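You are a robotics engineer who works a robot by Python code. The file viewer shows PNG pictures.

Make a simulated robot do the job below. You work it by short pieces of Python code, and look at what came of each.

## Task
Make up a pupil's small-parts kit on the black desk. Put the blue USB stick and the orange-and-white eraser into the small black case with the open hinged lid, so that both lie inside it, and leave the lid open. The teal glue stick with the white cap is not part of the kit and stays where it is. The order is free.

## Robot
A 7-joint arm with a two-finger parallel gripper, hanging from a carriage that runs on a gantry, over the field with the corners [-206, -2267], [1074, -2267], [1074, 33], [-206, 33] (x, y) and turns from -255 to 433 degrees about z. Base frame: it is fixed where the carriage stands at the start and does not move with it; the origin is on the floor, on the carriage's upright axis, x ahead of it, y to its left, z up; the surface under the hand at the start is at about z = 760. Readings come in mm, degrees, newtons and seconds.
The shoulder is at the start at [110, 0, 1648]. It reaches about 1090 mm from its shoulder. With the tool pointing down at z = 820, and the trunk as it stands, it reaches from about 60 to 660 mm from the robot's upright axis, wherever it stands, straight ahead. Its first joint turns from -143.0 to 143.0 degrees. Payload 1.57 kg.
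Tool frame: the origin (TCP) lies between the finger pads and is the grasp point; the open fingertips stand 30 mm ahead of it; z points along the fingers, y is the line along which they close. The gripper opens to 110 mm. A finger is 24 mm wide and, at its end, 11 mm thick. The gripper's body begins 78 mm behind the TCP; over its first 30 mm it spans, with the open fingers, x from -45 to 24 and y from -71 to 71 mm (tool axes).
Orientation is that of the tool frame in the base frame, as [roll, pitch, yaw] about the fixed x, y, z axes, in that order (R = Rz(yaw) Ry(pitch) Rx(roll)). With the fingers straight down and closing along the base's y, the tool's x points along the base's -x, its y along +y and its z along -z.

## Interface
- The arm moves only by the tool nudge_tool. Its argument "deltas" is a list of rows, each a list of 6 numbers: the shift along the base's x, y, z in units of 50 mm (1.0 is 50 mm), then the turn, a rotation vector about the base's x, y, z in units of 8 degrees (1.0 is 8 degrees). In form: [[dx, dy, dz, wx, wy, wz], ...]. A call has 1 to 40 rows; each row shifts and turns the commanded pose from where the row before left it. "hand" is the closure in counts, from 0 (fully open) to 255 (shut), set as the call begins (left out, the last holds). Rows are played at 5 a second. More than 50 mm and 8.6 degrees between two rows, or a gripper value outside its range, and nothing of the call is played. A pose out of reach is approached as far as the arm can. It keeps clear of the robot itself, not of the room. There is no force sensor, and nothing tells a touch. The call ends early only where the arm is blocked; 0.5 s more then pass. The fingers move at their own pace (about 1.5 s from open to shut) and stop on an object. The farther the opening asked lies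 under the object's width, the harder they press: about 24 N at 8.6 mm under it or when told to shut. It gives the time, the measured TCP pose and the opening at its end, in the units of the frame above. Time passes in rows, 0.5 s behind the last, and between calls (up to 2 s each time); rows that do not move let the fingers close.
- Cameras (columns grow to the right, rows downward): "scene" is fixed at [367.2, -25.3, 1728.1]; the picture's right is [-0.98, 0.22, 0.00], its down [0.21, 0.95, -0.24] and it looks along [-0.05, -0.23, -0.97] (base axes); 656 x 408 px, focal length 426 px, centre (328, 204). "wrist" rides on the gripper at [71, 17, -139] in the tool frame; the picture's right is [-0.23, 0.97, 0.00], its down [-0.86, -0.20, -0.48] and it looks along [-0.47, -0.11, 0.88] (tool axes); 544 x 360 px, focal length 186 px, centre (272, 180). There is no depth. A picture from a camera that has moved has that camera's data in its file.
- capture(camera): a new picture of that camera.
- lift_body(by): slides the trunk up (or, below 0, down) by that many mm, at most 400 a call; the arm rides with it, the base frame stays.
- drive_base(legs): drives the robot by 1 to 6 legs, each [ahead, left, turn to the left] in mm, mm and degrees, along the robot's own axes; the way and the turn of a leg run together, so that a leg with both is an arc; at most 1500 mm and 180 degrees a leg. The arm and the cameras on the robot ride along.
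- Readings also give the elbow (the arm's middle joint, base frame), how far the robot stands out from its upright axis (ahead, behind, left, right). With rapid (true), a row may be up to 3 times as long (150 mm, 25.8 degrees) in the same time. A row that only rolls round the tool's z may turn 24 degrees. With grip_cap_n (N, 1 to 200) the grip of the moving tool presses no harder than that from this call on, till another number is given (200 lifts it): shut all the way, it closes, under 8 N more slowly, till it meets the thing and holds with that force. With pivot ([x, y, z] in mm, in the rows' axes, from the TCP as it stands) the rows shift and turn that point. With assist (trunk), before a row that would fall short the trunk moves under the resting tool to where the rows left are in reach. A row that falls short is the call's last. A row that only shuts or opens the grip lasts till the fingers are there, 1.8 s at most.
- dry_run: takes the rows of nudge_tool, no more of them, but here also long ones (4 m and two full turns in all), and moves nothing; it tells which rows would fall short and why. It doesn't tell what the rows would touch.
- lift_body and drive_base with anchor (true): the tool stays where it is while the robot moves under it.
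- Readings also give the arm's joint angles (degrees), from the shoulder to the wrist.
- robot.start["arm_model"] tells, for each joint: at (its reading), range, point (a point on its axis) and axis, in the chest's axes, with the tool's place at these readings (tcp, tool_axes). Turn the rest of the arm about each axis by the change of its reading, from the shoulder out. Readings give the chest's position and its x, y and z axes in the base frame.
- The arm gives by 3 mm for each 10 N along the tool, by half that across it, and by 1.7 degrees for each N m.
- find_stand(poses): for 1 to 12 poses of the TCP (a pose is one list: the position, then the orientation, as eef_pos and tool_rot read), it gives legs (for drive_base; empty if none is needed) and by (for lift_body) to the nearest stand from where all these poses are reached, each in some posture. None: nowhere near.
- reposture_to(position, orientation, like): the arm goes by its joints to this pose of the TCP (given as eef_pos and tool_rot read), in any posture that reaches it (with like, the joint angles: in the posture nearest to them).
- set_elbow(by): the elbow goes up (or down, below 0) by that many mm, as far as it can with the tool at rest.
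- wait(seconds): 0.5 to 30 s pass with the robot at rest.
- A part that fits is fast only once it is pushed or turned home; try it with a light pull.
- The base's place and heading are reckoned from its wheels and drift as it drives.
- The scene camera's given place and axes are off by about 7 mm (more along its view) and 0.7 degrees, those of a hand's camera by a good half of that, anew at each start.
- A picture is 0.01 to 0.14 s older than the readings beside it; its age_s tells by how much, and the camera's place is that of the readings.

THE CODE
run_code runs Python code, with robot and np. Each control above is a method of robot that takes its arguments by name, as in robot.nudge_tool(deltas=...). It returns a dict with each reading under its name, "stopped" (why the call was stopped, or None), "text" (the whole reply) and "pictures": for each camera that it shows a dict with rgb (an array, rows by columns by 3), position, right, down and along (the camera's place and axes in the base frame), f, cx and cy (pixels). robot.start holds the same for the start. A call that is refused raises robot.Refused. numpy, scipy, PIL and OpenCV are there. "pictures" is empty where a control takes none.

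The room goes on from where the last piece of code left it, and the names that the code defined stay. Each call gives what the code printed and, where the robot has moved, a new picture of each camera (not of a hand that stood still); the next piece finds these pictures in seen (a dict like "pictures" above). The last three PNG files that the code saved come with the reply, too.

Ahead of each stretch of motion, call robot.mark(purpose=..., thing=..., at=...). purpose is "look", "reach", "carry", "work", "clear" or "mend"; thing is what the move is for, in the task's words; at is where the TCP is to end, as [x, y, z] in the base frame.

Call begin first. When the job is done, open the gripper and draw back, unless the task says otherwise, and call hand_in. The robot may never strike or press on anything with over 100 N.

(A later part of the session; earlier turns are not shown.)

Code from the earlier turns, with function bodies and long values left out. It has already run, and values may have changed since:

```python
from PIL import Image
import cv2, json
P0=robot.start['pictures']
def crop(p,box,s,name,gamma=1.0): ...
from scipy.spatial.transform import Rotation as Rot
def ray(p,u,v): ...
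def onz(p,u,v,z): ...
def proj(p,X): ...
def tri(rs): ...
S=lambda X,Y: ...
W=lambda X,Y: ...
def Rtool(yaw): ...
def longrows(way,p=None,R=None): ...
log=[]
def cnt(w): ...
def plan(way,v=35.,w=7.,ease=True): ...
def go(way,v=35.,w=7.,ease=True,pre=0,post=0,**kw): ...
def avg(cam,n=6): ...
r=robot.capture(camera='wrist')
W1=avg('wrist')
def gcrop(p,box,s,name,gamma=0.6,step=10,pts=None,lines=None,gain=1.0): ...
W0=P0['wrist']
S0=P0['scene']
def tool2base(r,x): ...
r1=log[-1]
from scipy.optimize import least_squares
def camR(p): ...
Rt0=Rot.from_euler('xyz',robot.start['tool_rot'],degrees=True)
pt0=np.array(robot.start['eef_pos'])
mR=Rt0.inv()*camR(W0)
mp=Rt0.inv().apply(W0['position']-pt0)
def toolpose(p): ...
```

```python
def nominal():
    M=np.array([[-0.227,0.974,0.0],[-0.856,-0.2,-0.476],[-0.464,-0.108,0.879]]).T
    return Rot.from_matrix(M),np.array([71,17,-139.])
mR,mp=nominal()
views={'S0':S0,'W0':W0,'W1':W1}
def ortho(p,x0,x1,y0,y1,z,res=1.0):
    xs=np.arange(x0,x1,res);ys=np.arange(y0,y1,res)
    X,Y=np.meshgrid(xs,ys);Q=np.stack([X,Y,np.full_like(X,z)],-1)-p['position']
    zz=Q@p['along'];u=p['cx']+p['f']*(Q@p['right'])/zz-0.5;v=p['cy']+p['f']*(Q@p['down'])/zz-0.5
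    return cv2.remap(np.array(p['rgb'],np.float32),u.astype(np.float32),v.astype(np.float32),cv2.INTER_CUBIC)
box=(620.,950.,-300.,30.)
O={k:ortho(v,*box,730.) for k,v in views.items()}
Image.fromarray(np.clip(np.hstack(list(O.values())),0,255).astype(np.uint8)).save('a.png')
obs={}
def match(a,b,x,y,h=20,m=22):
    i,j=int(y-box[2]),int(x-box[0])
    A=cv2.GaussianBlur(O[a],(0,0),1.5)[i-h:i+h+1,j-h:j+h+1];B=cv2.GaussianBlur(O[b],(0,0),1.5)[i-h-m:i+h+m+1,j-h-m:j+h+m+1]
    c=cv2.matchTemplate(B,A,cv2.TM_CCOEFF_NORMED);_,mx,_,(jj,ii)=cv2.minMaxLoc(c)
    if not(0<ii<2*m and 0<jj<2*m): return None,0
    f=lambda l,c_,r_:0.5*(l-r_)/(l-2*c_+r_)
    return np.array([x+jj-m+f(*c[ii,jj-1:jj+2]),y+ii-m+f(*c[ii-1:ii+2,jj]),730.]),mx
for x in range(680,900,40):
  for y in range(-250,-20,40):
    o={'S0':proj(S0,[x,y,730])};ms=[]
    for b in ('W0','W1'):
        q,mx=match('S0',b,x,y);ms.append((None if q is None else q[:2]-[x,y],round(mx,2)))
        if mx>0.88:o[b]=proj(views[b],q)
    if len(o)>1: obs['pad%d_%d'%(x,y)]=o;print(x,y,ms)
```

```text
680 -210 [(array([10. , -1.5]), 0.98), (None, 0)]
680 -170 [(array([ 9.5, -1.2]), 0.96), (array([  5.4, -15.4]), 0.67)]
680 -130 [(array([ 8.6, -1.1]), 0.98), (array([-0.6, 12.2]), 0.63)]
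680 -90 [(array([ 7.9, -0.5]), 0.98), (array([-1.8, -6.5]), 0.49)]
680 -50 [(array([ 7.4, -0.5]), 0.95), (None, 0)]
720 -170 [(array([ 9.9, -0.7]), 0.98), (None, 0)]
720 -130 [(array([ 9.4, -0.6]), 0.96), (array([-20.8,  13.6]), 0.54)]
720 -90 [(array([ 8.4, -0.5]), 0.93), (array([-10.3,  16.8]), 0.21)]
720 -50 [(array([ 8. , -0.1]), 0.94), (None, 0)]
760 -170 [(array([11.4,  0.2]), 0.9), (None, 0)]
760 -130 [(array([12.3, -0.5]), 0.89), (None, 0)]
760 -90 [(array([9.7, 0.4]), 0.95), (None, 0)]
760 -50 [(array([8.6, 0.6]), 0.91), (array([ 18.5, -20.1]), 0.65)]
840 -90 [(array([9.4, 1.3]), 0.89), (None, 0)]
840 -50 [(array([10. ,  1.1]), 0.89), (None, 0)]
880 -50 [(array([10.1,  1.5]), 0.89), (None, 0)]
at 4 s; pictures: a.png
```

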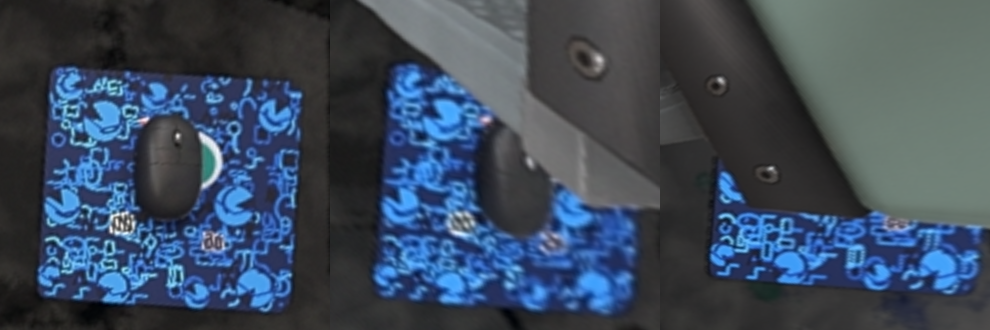

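```python
box2=(280.,950.,-330.,130.)
ims=[np.clip(255*(np.clip(ortho(v,*box2,732.),0,255)/255)**0.6,0,255).astype(np.uint8).copy() for v in views.values()]
for im in ims:
    for x in range(300,950,100): cv2.line(im,(int(x-box2[0]),0),(int(x-box2[0]),460),(255,255,0),1)
    for y in range(-300,130,100): cv2.line(im,(0,int(y-box2[2])),(670,int(y-box2[2])),(255,255,0),1)
Image.fromarray(np.vstack(ims)).save('a.png')
with np.printoptions(precision=4):
    print({k:v for k,v in W1.items() if k!='rgb'}); print({k:v for k,v in seen['wrist'].items() if k!='rgb'})
```

```text
{'position': array([ 427. , -119.6, 1008. ]), 'right': array([ 0.6826,  0.7308, -0.0035]), 'down': array([ 0.6444, -0.5996,  0.4746]), 'along': array([ 0.3446, -0.3262, -0.8802]), 'f': 185.5, 'cx': 272.0, 'cy': 180.0, 'age_s': 0.093}
{'position': array([ 427. , -119.6, 1008. ]), 'right': array([ 0.6826,  0.7308, -0.0035]), 'down': array([ 0.6444, -0.5996,  0.4746]), 'along': array([ 0.3446, -0.3262, -0.8802]), 'f': 185.5, 'cx': 272.0, 'cy': 180.0, 'age_s': 0.093}
at 4 s; pictures: a.png
```

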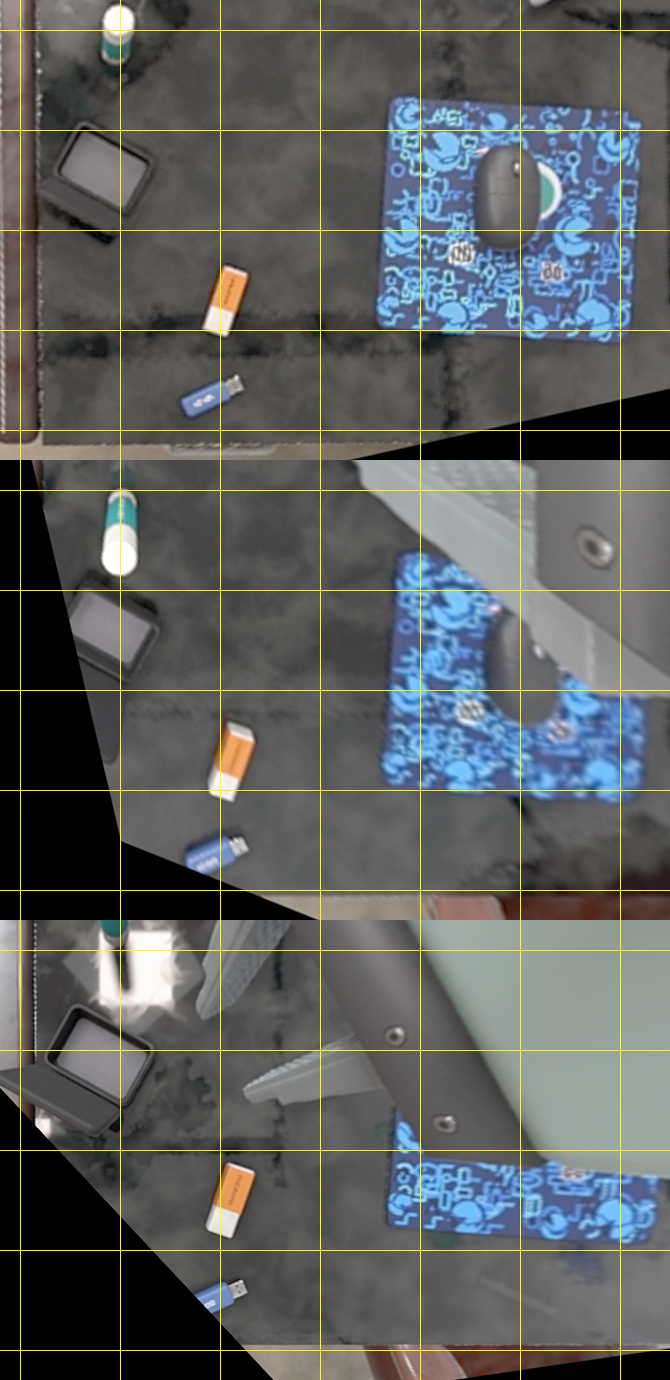

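```python
obs={}
box=(620.,950.,-300.,30.)
O={k:ortho(v,*box,730.) for k,v in views.items()}
def match2(a,b,x,y,off,h=14,m=9):
    i,j=int(y-box[2]),int(x-box[0]);i2,j2=i+int(off[1]),j+int(off[0])
    A=cv2.GaussianBlur(O[a],(0,0),1.5)[i-h:i+h+1,j-h:j+h+1];B=cv2.GaussianBlur(O[b],(0,0),1.5)[i2-h-m:i2+h+m+1,j2-h-m:j2+h+m+1]
    if B.shape[:2]!=(2*(h+m)+1,)*2: return None,0
    c=cv2.matchTemplate(B,A,cv2.TM_CCOEFF_NORMED);_,mx,_,(jj,ii)=cv2.minMaxLoc(c)
    if not(0<ii<2*m and 0<jj<2*m): return None,0
    f=lambda l,c_,r_:0.5*(l-r_)/(l-2*c_+r_)
    return np.array([x+int(off[0])+jj-m+f(*c[ii,jj-1:jj+2]),y+int(off[1])+ii-m+f(*c[ii-1:ii+2,jj]),730.]),mx
for x,y in [(680,-210),(720,-200),(680,-150),(680,-100),(680,-50),(680,-25),(720,-50),(720,-22),(760,-45),(760,-20),(800,-40),(800,-18),(840,-35),(840,-15),(880,-30),(880,-15),(850,-90)]:
    o={'S0':proj(S0,[x,y,730])};ms=[]
    for b,off in (('W0',(9,0)),('W1',(12+(x-680)*0.07,-20))):
        q,mx=match2('S0',b,x,y,off);ms.append((None if q is None else q[:2]-[x,y],round(mx,2)))
        if mx>0.86:o[b]=proj(views[b],q)
    if len(o)>1: obs['pad%d_%d'%(x,y)]=o;print(x,y,ms)
obs['eA']={'W1':(351.3,78.8),'W0':(488.3,66),'S0':(275,320.7)}
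obs['eB']={'W1':(366.3,88.8),'W0':(490,76.3),'S0':(265,326.7)}
obs['eC']={'W1':(363.5,57.8),'W0':(501.8,58.8),'S0':(280.7,330.4)}
obs['eD']={'W1':(379.5,69),'W0':(502.3,70),'S0':(270.6,337)}
obs['eE']={'W1':(330.8,110.8),'W0':(468.8,76.7),'S0':(265.8,304.3)}
obs['eF']={'W1':(345,120.3),'W0':(470.3,87.8),'S0':(255.7,310.6)}
obs['u2']={'W1':(427,44.7),'W0':(523,72.7),'S0':(267,362.7)}
obs['cL']={'W1':(236.5,127),'W0':(424.5,52.5),'S0':(287.8,253.3)}
obs['cT']={'W1':(171.5,109),'W0':(408.8,15.5),'S0':(313.3,230.8)}
obs['glue']={'W1':(122.5,194.5),'W0':(392.3,39.7),'S0':(290,193.6)}
fing=[([12,55,30],(325.5,143.8)),([-12,55,30],(327.5,165.5)),([12,-55,30],(216,168.3)),([-12,-55,30],(224.3,187.3))]
def corrected(p,dr,dp):
    R=camR(p);R2=R*Rot.from_rotvec(np.radians(dr));M=R2.as_matrix()
    q=dict(p);q['position']=p['position']+R.apply(dp);q['right'],q['down'],q['along']=M[:,0],M[:,1],M[:,2];return q
def bundle(obs,views,wf=1.0,verbose=True):
    names=list(obs);vn=list(views)
    X0=[tri([ray(views[v],*uv) for v,uv in obs[n].items()])[0] for n in names]
    def cams(x):
        C={}
        for i,v in enumerate(vn):
            if v[0]=='S': C[v]=corrected(views[v],x[0:3],x[3:6])
            else: C[v]=corrected(corrected(views[v],x[12+6*i:15+6*i],x[15+6*i:18+6*i]),x[6:9],x[9:12])
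        return C
    k=12+6*len(vn)
    M=mR.as_matrix();tc=dict(position=mp,right=M[:,0],down=M[:,1],along=M[:,2],f=W0['f'],cx=272,cy=180)
    def res(x):
        C=cams(x);r=[x[0:3]/0.6,x[3:6]/7,x[6:9]/0.35,x[9:12]/3.]
        for i in range(len(vn)): r+=[x[12+6*i:15+6*i]/0.12,x[15+6*i:18+6*i]/0.8]
        t=corrected(tc,x[6:9],x[9:12])
        for X,uv in fing: r.append(wf*(proj(t,X)-uv)/1.0)
        for j,n in enumerate(names):
            for v,uv in obs[n].items(): r.append((proj(C[v],x[k+3*j:k+3*j+3])-uv)/(0.3 if n.startswith('pad') else 0.5))
        return np.concatenate(r)
    s=least_squares(res,np.concatenate([np.zeros(k)]+X0),loss='soft_l1')
    x=s.x;C=cams(x);cov=np.linalg.inv(s.jac.T@s.jac);sd=np.sqrt(np.diag(cov))
    pts={n:x[k+3*j:k+3*j+3] for j,n in enumerate(names)}
    if verbose:
        with np.printoptions(precision=2):
            print('cost',s.cost,'scene',x[:6],'wrist',x[6:12]);print(x[12:k].reshape(-1,6))
        for j,n in enumerate(names): print(n,pts[n],sd[k+3*j:k+3*j+3],[round(float(np.linalg.norm(proj(C[v],pts[n])-uv)),1) for v,uv in obs[n].items()])
        t=corrected(tc,x[6:9],x[9:12]);print([proj(t,X)-uv for X,uv in fing])
    return x,C,pts
xb,C,pts=bundle(obs,views)
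```

```text
680 -210 [(array([10. , -1.6]), 0.97), (None, 0)]
720 -200 [(array([ 9.9, -1.6]), 0.98), (None, 0)]
680 -150 [(array([ 9.1, -1.2]), 0.95), (array([ 10.3, -27.4]), 0.45)]
680 -100 [(array([ 8. , -0.7]), 0.98), (array([ 14.1, -28. ]), 0.26)]
680 -50 [(array([ 7.4, -0.4]), 0.91), (array([ 14.1, -22.4]), 0.94)]
680 -25 [(array([ 6.9, -0.1]), 0.96), (array([ 13.8, -20.7]), 0.97)]
720 -50 [(array([ 7.8, -0. ]), 0.92), (array([ 16.7, -22. ]), 0.92)]
720 -22 [(array([7.4, 0.2]), 0.95), (array([ 15.7, -20.2]), 0.97)]
760 -45 [(array([8.4, 0.5]), 0.9), (array([ 18.7, -21.1]), 0.95)]
760 -20 [(array([8.1, 0.6]), 0.96), (array([ 18. , -19.8]), 0.98)]
800 -40 [(array([8.7, 0.7]), 0.94), (array([ 20.6, -20.6]), 0.96)]
800 -18 [(array([8.3, 1.2]), 0.89), (array([ 19.9, -19.4]), 0.95)]
840 -35 [(array([9.3, 1.3]), 0.94), (array([ 23.1, -20.2]), 0.98)]
840 -15 [(array([8.5, 1.2]), 0.9), (array([ 22.1, -18.9]), 0.98)]
880 -30 [(array([9.5, 2. ]), 0.97), (array([ 24.9, -19.5]), 0.99)]
880 -15 [(array([8.9, 1.9]), 0.97), (array([ 24.6, -18.8]), 0.98)]
850 -90 [(array([10.1,  1.2]), 0.88), (None, 0)]
cost 15.564938512106433 scene [ 1.3  -0.07 -0.38 -5.23  0.09 14.45] wrist [ 0.2   0.05 -0.07 -0.31 -2.43 -3.84]
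[[ 0.    0.   -0.   -0.   -0.    0.  ]
 [ 0.   -0.01 -0.04 -0.2  -0.18 -0.13]
 [ 0.02  0.02  0.02  0.27  0.05 -0.03]]
pad680_-210 [ 668.  -226.1  758.5] [1.8 1.4 2.8] [0.0, 0.1]
pad720_-200 [ 706.3 -216.3  757.9] [1.9 1.4 2.8] [0.0, 0.0]
pad680_-150 [ 667.5 -168.5  757.8] [1.7 1.4 2.7] [0.1, 0.1]
pad680_-100 [ 666.7 -120.4  757.5] [1.8 1.5 2.8] [0.0, 0.0]
pad680_-50 [666.1 -72.8 757.3] [1.8 1.5 2.7] [0.1, 0.1, 0.1]
pad680_-25 [665.8 -48.6 757.3] [1.8 1.6 2.7] [0.0, 0.1, 0.0]
pad720_-50 [704.4 -72.5 757.5] [1.9 1.6 2.8] [0.1, 0.1, 0.1]
pad720_-22 [704.1 -45.4 757.1] [1.9 1.7 2.8] [0.0, 0.0, 0.0]
pad760_-45 [742.6 -67.2 757.4] [2.  1.7 2.8] [0.0, 0.0, 0.0]
pad760_-20 [742.3 -43.2 757.2] [2.1 1.8 2.9] [0.0, 0.0, 0.0]
pad800_-40 [780.7 -62.1 757.2] [2.2 1.8 2.9] [0.0, 0.0, 0.0]
pad800_-18 [780.3 -41.  757.3] [2.2 1.9 3. ] [0.1, 0.0, 0.0]
pad840_-35 [818.7 -57.2 757.5] [2.3 1.9 3.1] [0.0, 0.0, 0.0]
pad840_-15 [818.5 -37.9 757.1] [2.3 2.  3.1] [0.0, 0.1, 0.1]
pad880_-30 [856.7 -52.  757.5] [2.5 2.  3.2] [0.0, 0.0, 0.0]
pad880_-15 [856.4 -37.7 757.5] [2.5 2.1 3.2] [0.0, 0.1, 0.0]
pad850_-90 [ 828.9 -109.6  757.8] [2.3 1.9 3.2] [0.0, 0.0]
eA [484.5 -49.  764.5] [1.5 1.7 3.1] [0.5, 0.2, 0.8]
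eB [505.5 -41.9 766.6] [1.5 1.6 3. ] [0.2, 0.1, 0.4]
eC [475.9 -28.3 766.1] [1.5 1.6 3.1] [0.1, 0.4, 0.6]
eD [498.2 -19.9 765.2] [1.6 1.7 3.2] [0.3, 0.4, 0.3]
eE [496.3 -87.  768.6] [1.5 1.5 2.9] [0.4, 0.3, 0.5]
eF [518.7 -79.8 769.1] [1.6 1.5 2.9] [0.5, 0.3, 0.5]
u2 [514.6  31.  759.9] [1.7 2.1 3.3] [0.5, 0.5, 0.6]
cL [ 430.  -186.2  770. ] [1.4 1.4 2.5] [0.6, 0.4, 0.6]
cT [ 363.  -225.7  774. ] [1.4 1.5 2.3] [0.4, 0.3, 0.8]
glue [ 395.3 -296.   853.1] [1.2 1.4 1.9] [0.2, 0.3, 0.1]
[array([-0.2, -0.2]), array([0.1, 0.7]), array([ 0. , -0.8]), array([-0.1,  0.2])]
at 4 s; pictures: none, as the robot has not moved
```

```python
c8=lambda X,Y:(135+X/8,Y/8)
rim={'-L':[(316,490),(296,810)],'F':[(340,873),(750,1003)],'+L':[(872,680),(815,965)],'H':[(380,462),(840,622)]}
flo={'-L':[(383,530),(357,800)],'F':[(400,843),(770,967)],'+L':[(858,690),(803,940)],'H':[(430,502),(830,645)]}
def rect(ed,p,z):
    Pn={k:np.array([onz(p,*c8(*q),z)[:2] for q in v]) for k,v in ed.items()}
    angs={k:np.degrees(np.arctan2(*(v[1]-v[0])[::-1])) for k,v in Pn.items()}
    a=np.radians(np.mean([angs['F'],angs['H']]));e=np.array([np.cos(a),np.sin(a)]);n=np.array([-e[1],e[0]])
    l0,l1=(Pn['-L']@e).mean(),(Pn['+L']@e).mean();w0,w1=(Pn['F']@n).mean(),(Pn['H']@n).mean()
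    print(z,{k:round(v,1) for k,v in angs.items()},'L %.1f W %.1f'%(l1-l0,w1-w0),'c',e*(l0+l1)/2+n*(w0+w1)/2,np.array([l0,l1,w0,w1]))
for z in (770,775,780): rect(rim,C['W1'],z)
for z in (752,757,762): rect(flo,C['W1'],z)
bx=(320.,450.,-240.,-110.)
ims=[]
for z in (772,777):
    ims.append(np.hstack([np.clip(330*(np.clip(ortho(v,*bx,float(z),0.3),0,255)/255)**0.6,0,255).astype(np.uint8) for v in C.values()]))
im=np.vstack(ims).copy()
Image.fromarray(im).save('a.png')
```

```text
770 {'-L': np.float64(-60.8), 'F': np.float64(29.3), '+L': np.float64(-59.4), 'H': np.float64(29.7)} L 78.5 W 55.9 c [ 381.8 -182.5] [ 203.3  281.9 -374.6 -318.8]
775 {'-L': np.float64(-60.8), 'F': np.float64(29.3), '+L': np.float64(-59.4), 'H': np.float64(29.7)} L 76.9 W 54.7 c [ 382.7 -181.1] [ 205.6  282.5 -373.3 -318.6]
780 {'-L': np.float64(-60.8), 'F': np.float64(29.3), '+L': np.float64(-59.4), 'H': np.float64(29.7)} L 75.3 W 53.5 c [ 383.6 -179.7] [ 207.8  283.1 -372.  -318.4]
752 {'-L': np.float64(-61.7), 'F': np.float64(28.5), '+L': np.float64(-60.8), 'H': np.float64(29.1)} L 72.6 W 49.6 c [ 380.8 -183.8] [ 208.8  281.4 -369.3 -319.7]
757 {'-L': np.float64(-61.7), 'F': np.float64(28.5), '+L': np.float64(-60.8), 'H': np.float64(29.1)} L 71.2 W 48.6 c [ 381.6 -182.5] [ 210.9  282.1 -368.1 -319.5]
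762 {'-L': np.float64(-61.7), 'F': np.float64(28.5), '+L': np.float64(-60.8), 'H': np.float64(29.1)} L 69.8 W 47.7 c [ 382.5 -181.2] [ 212.9  282.7 -366.9 -319.2]
at 4 s; pictures: a.png
```

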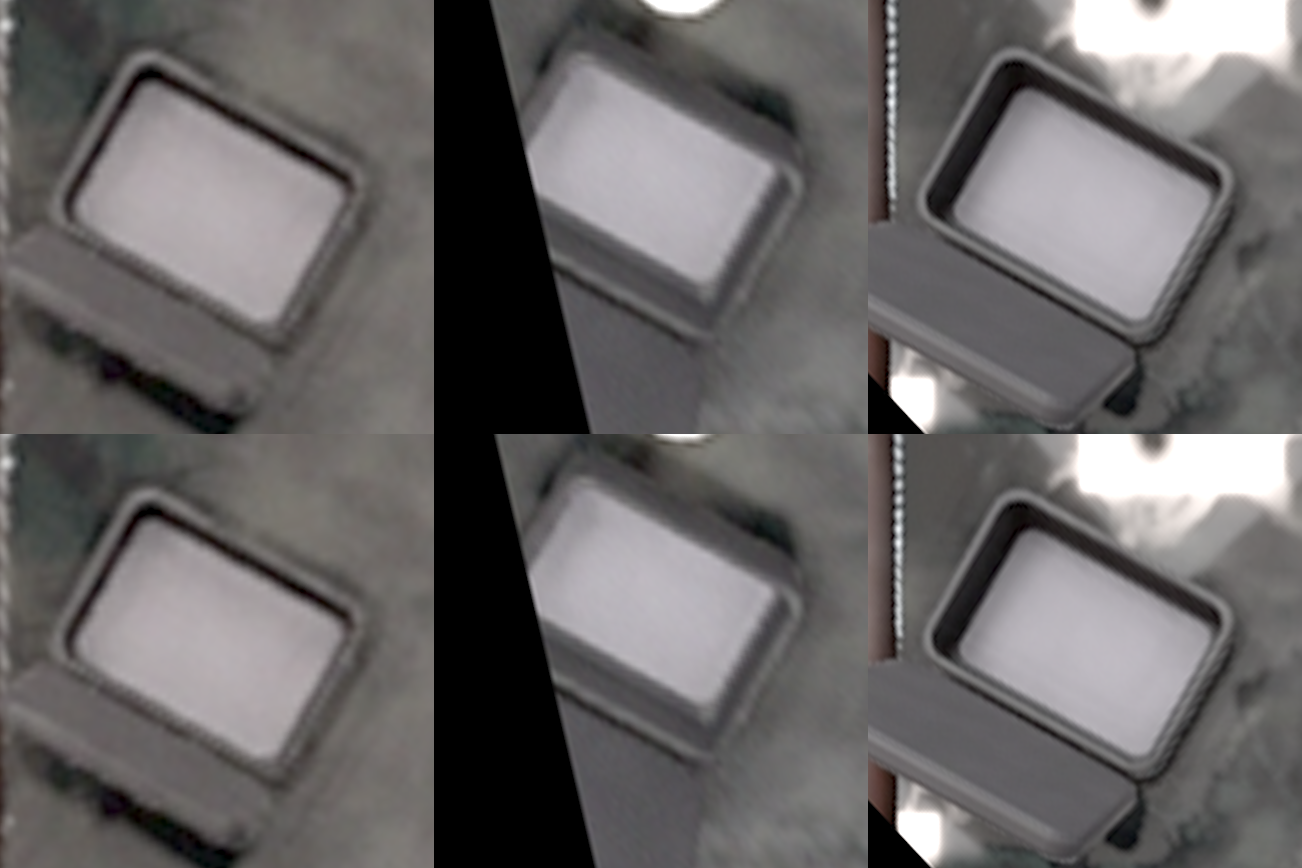

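```python
robot.mark(purpose='reach',thing='orange-and-white eraser',at=[497,-54,792])
r=go([([494,-75,852],Rtool(190)),([497.3,-53.8,828],Rtool(199))],v=35,w=8,hand=cnt(80),post=1)
W2=avg('wrist');views['W2']=W2
print(toolpose(W2)[0],toolpose(W2)[1].as_euler('xyz',degrees=True))
c2=corrected(W2,xb[6:9],xb[9:12])
gcrop(W2,(205,100,355,200),8,'a.png',0.8,pts=[proj(c2,pts[k]) for k in ('eA','eB','eC','eD','eE','eF')])
print({k:proj(c2,pts[k]) for k in ('eA','eB','eC','eD','eE','eF','u2','cL','cT')})
```

```text
10 rows; stopped None cmd [497.3 -53.8 828. ] meas [496.8, -53.5, 830.0] [180.0, 0.1, -161.0] w 80.1 J [49.8, -1.1, -28.4, 18.4, -58.6, -26.0, -54.9] t 6.4
[array([424. , -61. , 966.9]), array([424. , -61. , 966.9])]
[497.2 -53.8 828.2] [ 179.9    0.2 -161.1]
{'eA': array([276.9, 144.8]), 'eB': array([280.9, 163.1]), 'eC': array([296.3, 139.7]), 'eD': array([300.1, 158.7]), 'eE': array([242.6, 152.7]), 'eF': array([248.1, 171. ]), 'u2': array([337.2, 173. ]), 'cL': array([138. ,  75.9]), 'cT': array([ 57.1, -34.7])}
at 7 s; pictures: scene, wrist, a.png
```

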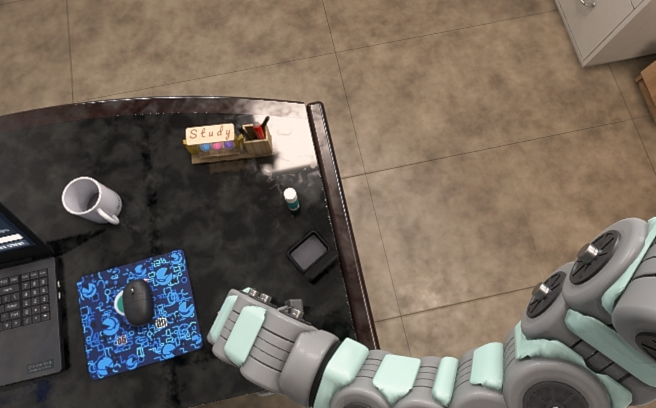

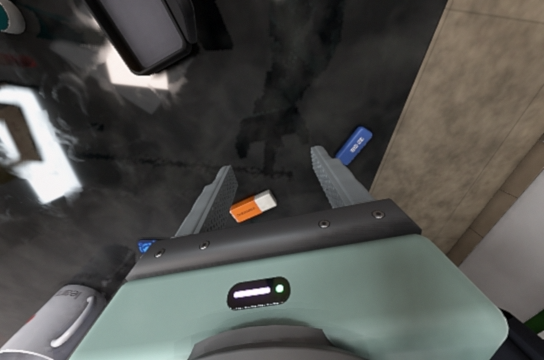

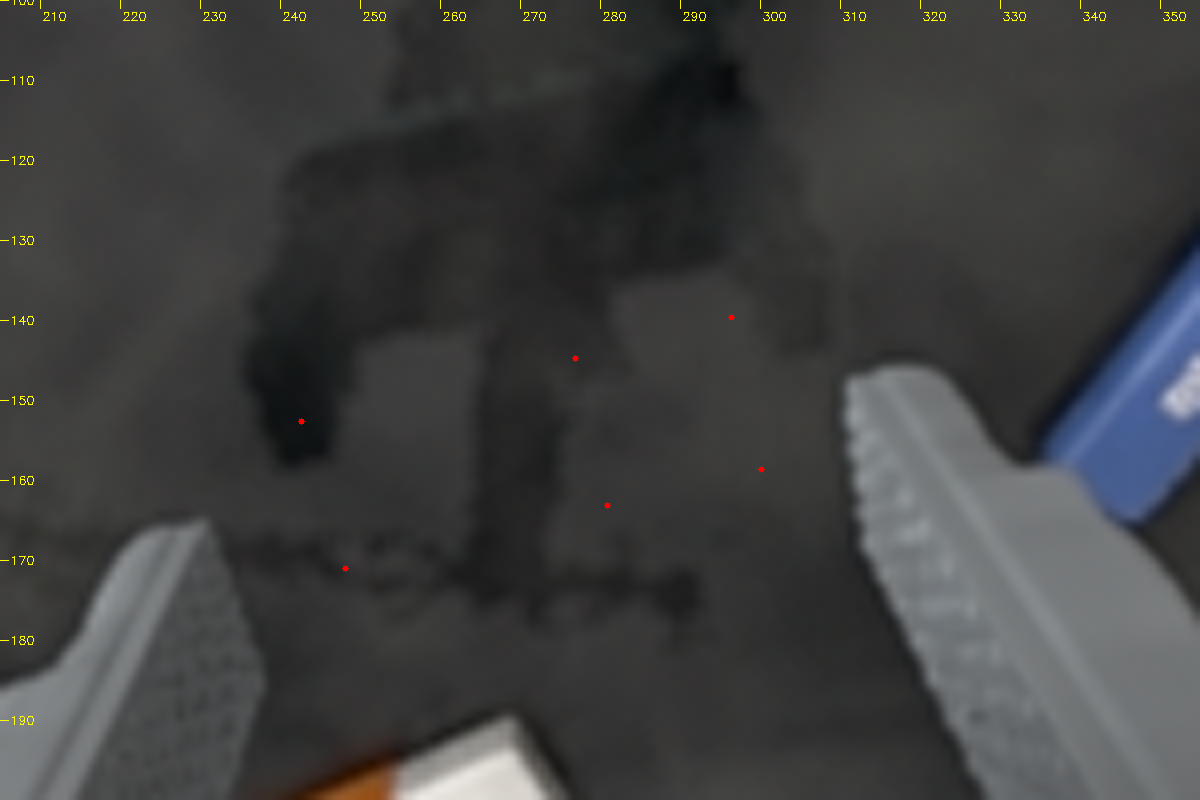

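```python
gcrop(W2,(210,170,300,235),12,'a.png',0.8)
gcrop(W2,(310,110,390,180),12,'b.png',0.8,pts=[proj(c2,pts['u2'])])
box2=(320.,720.,-260.,120.)
ims=[np.clip(255*(np.clip(ortho(v,*box2,762.,0.8),0,255)/255)**0.6,0,255).astype(np.uint8).copy() for v in (C['S0'],C['W1'],c2)]
for im in ims:
    for x in range(350,720,50): cv2.line(im,(int((x-box2[0])/.8),0),(int((x-box2[0])/.8),500),(255,255,0),1)
    for y in range(-250,130,50): cv2.line(im,(0,int((y-box2[2])/.8)),(500,int((y-box2[2])/.8)),(255,255,0),1)
Image.fromarray(np.hstack(ims)).save('c.png')
print(r['text'])
```

```text
time: 6.4
eef_pos: [496.8, -53.5, 830.0]
tool_rot: [180.0, 0.1, -161.0]
grip_width: 80.1
joint angles: [49.8, -1.1, -28.4, 18.4, -58.6, -26.0, -54.9]
elbow: [334.9, 65.5, 1186.1]
joints allow a turn about the tool's z of: [230.0, -170.0]
trunk travel left (down, up): [-501.0, 94.0]
robot x, y, heading: [-0.4, 4.2, 0.0]
stands out: [564.0, 140.0, 158.0, 119.0]
chest position: [0.2, 0.8, 1564.2]
chest axes: [[1.0, 0.0, 0.0], [0.0, 1.0, 0.0], [0.0, 0.0, 1.0]]
at 7 s; pictures: a.png, b.png, c.png
```

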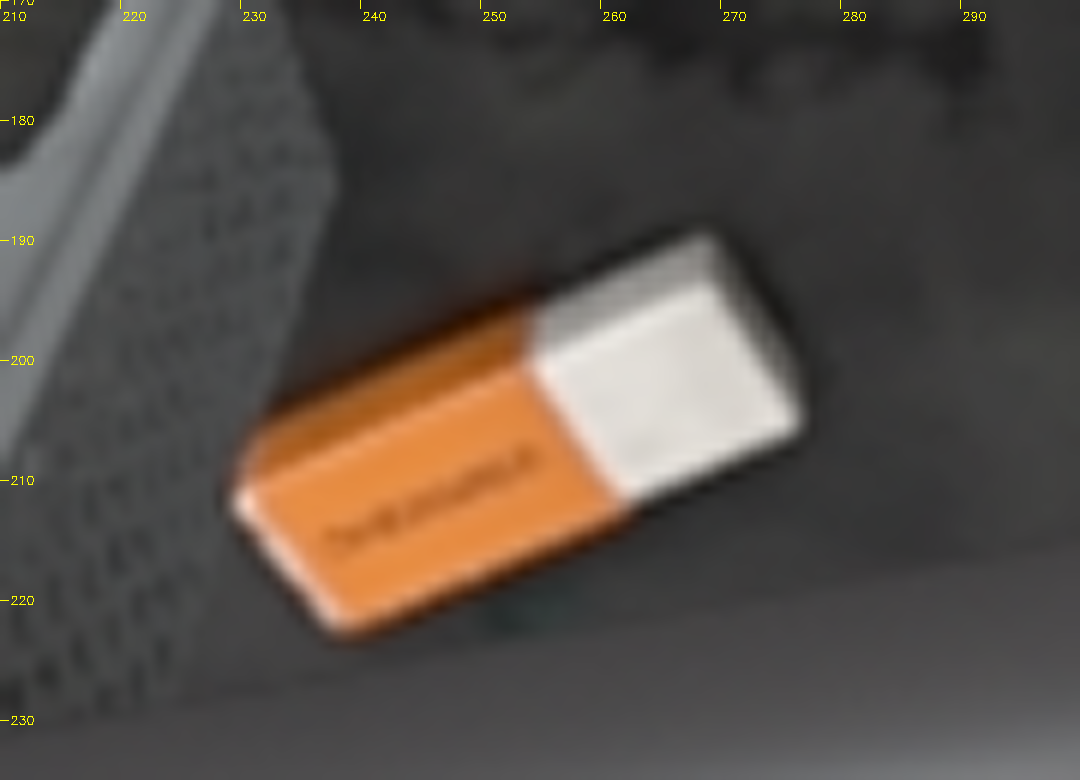

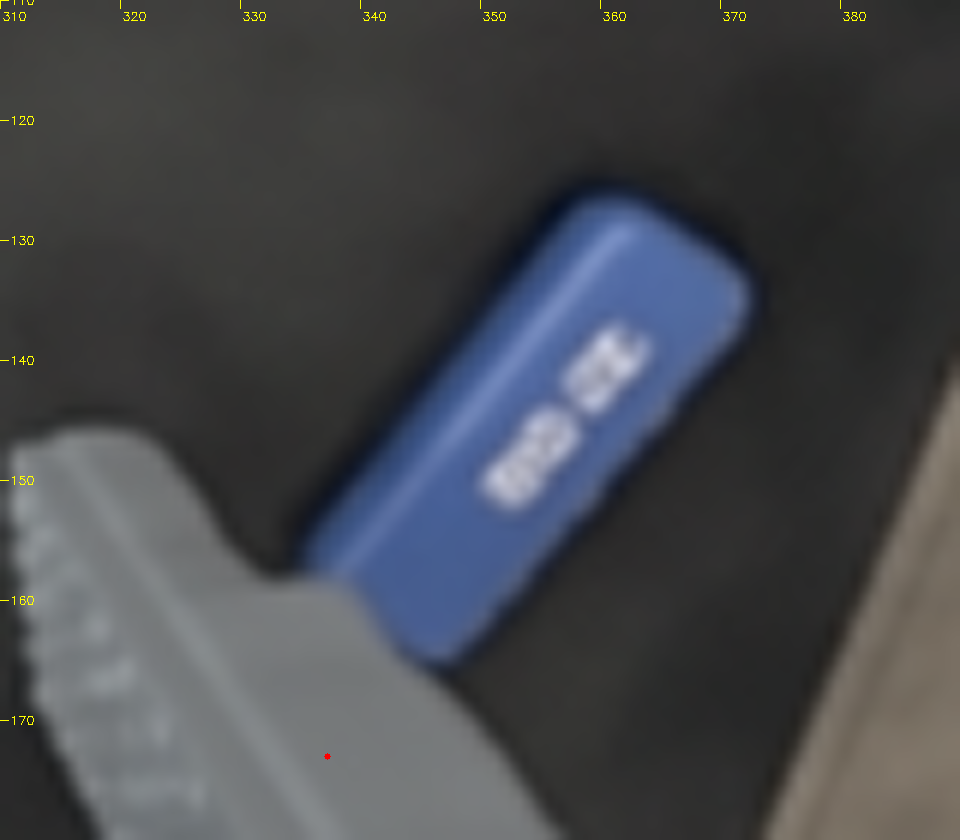

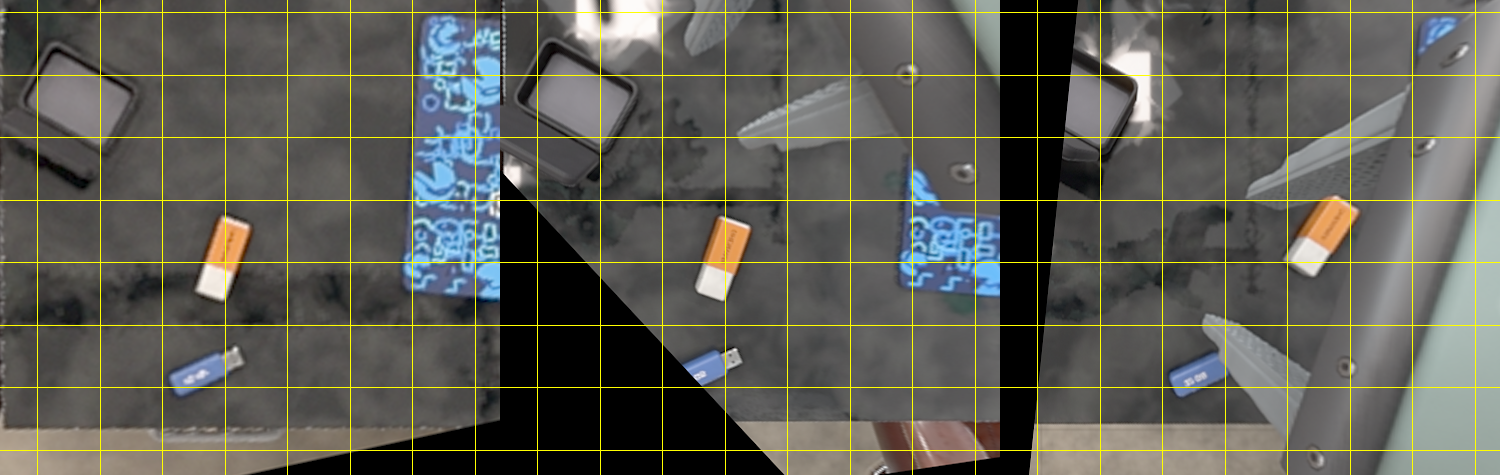

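```python
gcrop(W2,(80,0,240,95),8,'a.png',0.55,gain=1.3,pts=[proj(c2,pts['cL'])])
# USB tie points by patch matching at its top face
def match3(pa,pb,X,h=9,m=6,res=0.4,bl=1.5):
    bxa=(X[0]-h,X[0]+h,X[1]-h,X[1]+h);bxb=(X[0]-h-m,X[0]+h+m,X[1]-h-m,X[1]+h+m)
    A=cv2.GaussianBlur(ortho(pa,*map(float,bxa),float(X[2]),res),(0,0),bl);B=cv2.GaussianBlur(ortho(pb,*map(float,bxb),float(X[2]),res),(0,0),bl)
    c=cv2.matchTemplate(B,A,cv2.TM_CCOEFF_NORMED);_,mx,_,(jj,ii)=cv2.minMaxLoc(c)
    if not(0<ii<c.shape[0]-1 and 0<jj<c.shape[1]-1): return None,mx
    f=lambda l,c_,r_:0.5*(l-r_)/(l-2*c_+r_)
    d=np.array([(jj+f(*c[ii,jj-1:jj+2]))*res-m,(ii+f(*c[ii-1:ii+2,jj]))*res-m,0])
    return np.array(X)+d,mx
Xt=onz(c2,354.5,148.5,764.);print(Xt)
o={'W2':proj(c2,Xt)}
for v in ('W1','S0','W0'):
    q,mx=match3(c2,C[v],Xt,h=6);print(v,q,mx)
    if q is not None and mx>0.75:o[v]=proj(C[v],q)
obs['utext']=o
e2={'A':(254,200.3),'B':(262.3,212.2),'C':(268.8,193.3),'D':(277.3,205.3),'E':(229,211.3),'F':(238,223.7)}
for z in (764,767,770):
    q={k:onz(c2,*v,z) for k,v in e2.items()}
    print(z,q,'L',np.linalg.norm(q['C']+q['D']-q['E']-q['F'])/2,'W',np.linalg.norm(q['A']-q['B']))
for k,v in {'Cb':(269,189),'Ab':(254,195.5)}.items():
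    top=onz(c2,*e2[k[0]],767); print(k,[(z,np.round(proj(c2,[top[0],top[1],z])-v,1)) for z in (753,755,757)])
```

```text
[479.9  40.5 764. ]
W1 [480.8  38.6 764. ] 0.7502921223640442
S0 [480.9  39.5 764. ] 0.9243133664131165
W0 [480.3  38.  764. ] 0.9151291847229004
764 {'A': array([563.8, -70.6, 764. ]), 'B': array([582.6, -58.1, 764. ]), 'C': array([550.8, -52. , 764. ]), 'D': array([568.8, -38.7, 764. ]), 'E': array([ 585.7, -104. ,  764. ]), 'F': array([606.9, -91.3, 764. ])} L 63.75667371185005 W 22.625628379063023
767 {'A': array([561.7, -70.5, 767. ]), 'B': array([580.2, -58.1, 767. ]), 'C': array([548.8, -52.1, 767. ]), 'D': array([566.6, -39. , 767. ]), 'E': array([ 583.2, -103.4,  767. ]), 'F': array([604.1, -90.8, 767. ])} L 62.82412269064396 W 22.294689645563867
770 {'A': array([559.6, -70.4, 770. ]), 'B': array([577.8, -58.2, 770. ]), 'C': array([546.9, -52.3, 770. ]), 'D': array([564.4, -39.4, 770. ]), 'E': array([ 580.8, -102.8,  770. ]), 'F': array([601.4, -90.4, 770. ])} L 61.89157166943787 W 21.963750912064512
Cb [(753, array([-0.1, -1.3])), (755, array([-0.1, -0.5])), (757, array([-0.1,  0.3]))]
Ab [(753, array([ 0.8, -1. ])), (755, array([ 0.7, -0.2])), (757, array([0.6, 0.6]))]
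at 7 s; pictures: a.png
```

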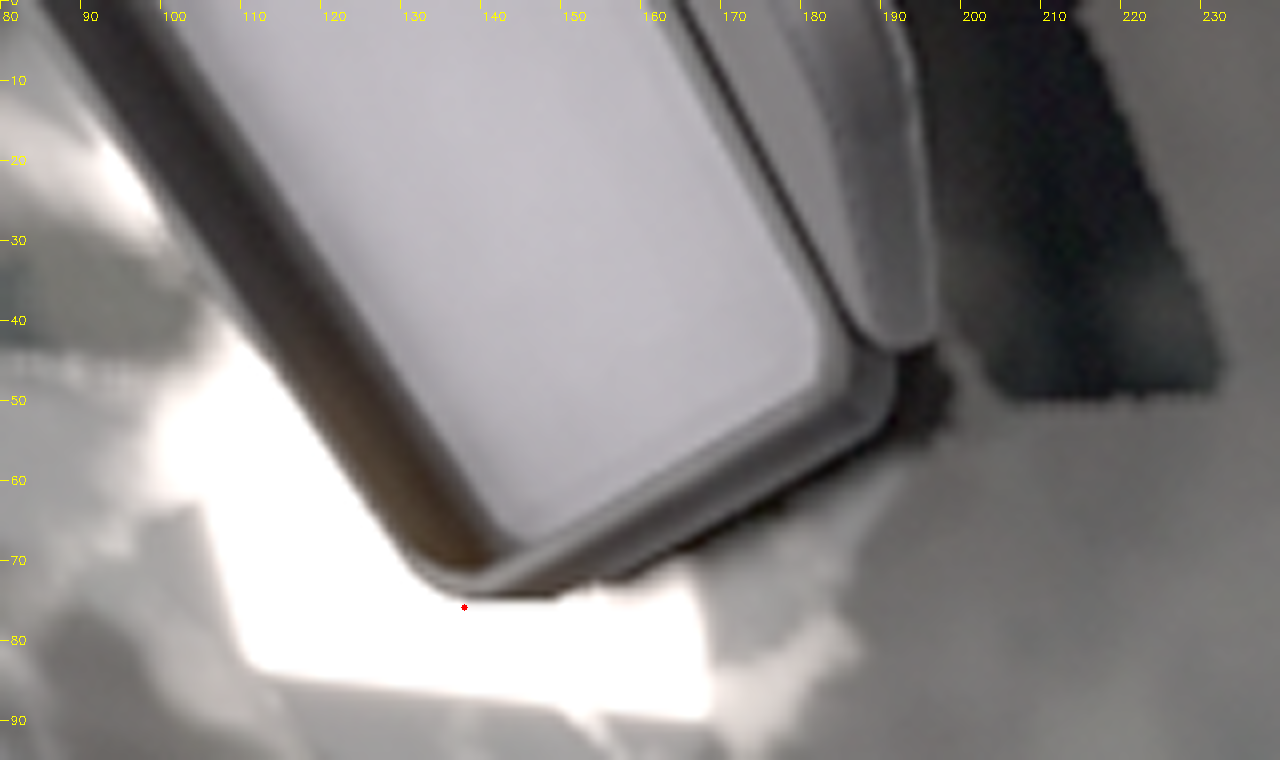

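```python
print(robot.dry_run(deltas=longrows([([575.7,-71.3,815],Rtool(215)),([575.7,-71.3,790],Rtool(215)),([560,-80,850],Rtool(205)),([377,-169,840],Rtool(119)),([377,-169,800],Rtool(119))]))['text'])
robot.mark(purpose='reach',thing='orange-and-white eraser',at=[576,-71,792])
r=go([([568,-69.6,824],Rtool(214)),([575.7,-71.3,812],Rtool(215))],v=28,w=7,post=1)
W3=avg('wrist');views['W3']=W3
print(toolpose(W3)[0],toolpose(W3)[1].as_euler('xyz',degrees=True))
c3=corrected(W3,xb[6:9],xb[9:12])
qe={k:onz(c2,*v,767) for k,v in e2.items()}
gcrop(W3,(220,130,330,200),11,'a.png',0.8,pts=[proj(c3,v) for v in qe.values()])
```

```text
every row is in reach
7 rows; stopped None cmd [575.7 -71.3 812. ] meas [576.0, -73.0, 813.6] [-179.9, -0.1, -144.8] w 80.1 J [56.0, 6.6, -24.9, 8.8, -49.0, -24.1, -50.2] t 8.2
[array([509. , -97.6, 952.1]), array([509. , -97.6, 952.1])]
[577.3 -70.7 813.3] [-179.9    0.1 -144.8]
at 8 s; pictures: scene, wrist, a.png
```

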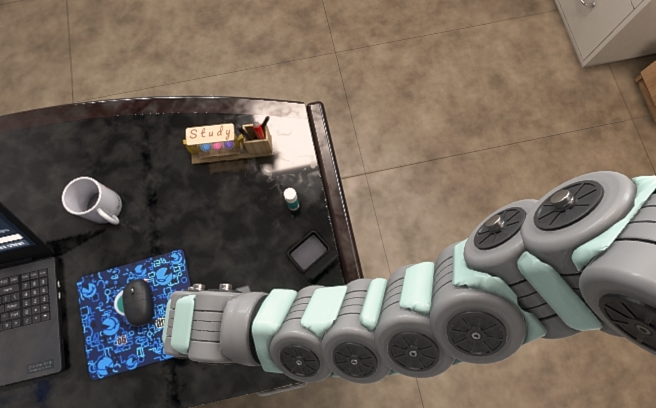

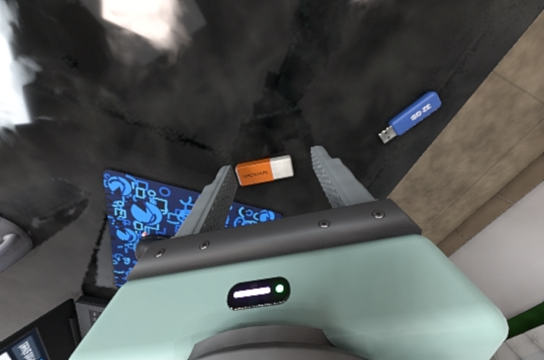

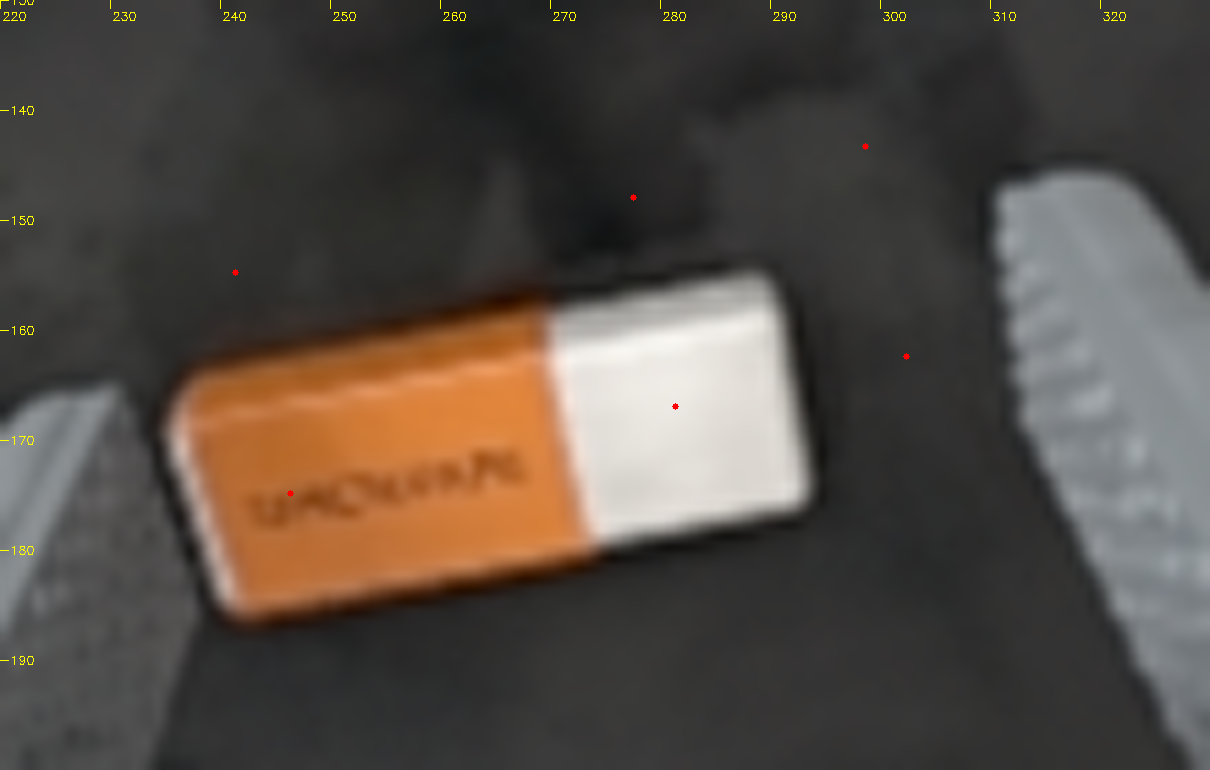

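```python
box2=(420.,780.,-260.,100.)
ims=[np.clip(255*(np.clip(ortho(v,*box2,760.,0.75),0,255)/255)**0.6,0,255).astype(np.uint8).copy() for v in (C['S0'],c2,c3)]
for im in ims:
    for x in range(450,780,50): cv2.line(im,(int((x-box2[0])/.75),0),(int((x-box2[0])/.75),500),(255,255,0),1)
    for y in range(-250,130,50): cv2.line(im,(0,int((y-box2[2])/.75)),(500,int((y-box2[2])/.75)),(255,255,0),1)
Image.fromarray(np.hstack(ims)).save('c.png')
gcrop(W3,(365,80,455,155),12,'b.png',0.8)
e3={'A':(269.8,162),'B':(274.2,179.8),'C':(290.5,157.7),'D':(294,176.2),'E':(234.8,168.8),'F':(240.3,186.5)}
for z in (764,767,770):
    q={k:onz(c3,*v,z) for k,v in e3.items()}
    print(z,q,'L',np.linalg.norm(q['C']+q['D']-q['E']-q['F'])/2,'W',np.linalg.norm(q['A']-q['B']))
print(tri([ray(c2,*e2['A']),ray(c3,*e3['A'])]))
```

```text
764 {'A': array([580.8, -71.7, 764. ]), 'B': array([599.6, -58.6, 764. ]), 'C': array([567.5, -52.6, 764. ]), 'D': array([586.7, -39.2, 764. ]), 'E': array([ 603.4, -105.2,  764. ]), 'F': array([623.2, -92.5, 764. ])} L 64.13562215854701 W 22.95779803232526
767 {'A': array([579.6, -72.1, 767. ]), 'B': array([598.1, -59.2, 767. ]), 'C': array([566.5, -53.3, 767. ]), 'D': array([585.4, -40.2, 767. ]), 'E': array([ 601.8, -105.1,  767. ]), 'F': array([621.3, -92.6, 767. ])} L 63.12460281845797 W 22.59589653304362
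770 {'A': array([578.4, -72.5, 770. ]), 'B': array([596.7, -59.9, 770. ]), 'C': array([565.5, -54. , 770. ]), 'D': array([584.1, -41.1, 770. ]), 'E': array([ 600.3, -105. ,  770. ]), 'F': array([619.5, -92.7, 770. ])} L 62.11358347836895 W 22.23399503376198
(array([593.7, -69.3, 725.2]), [np.float64(3.8355243300632065), np.float64(3.835524330063205)])
at 8 s; pictures: c.png, b.png
```

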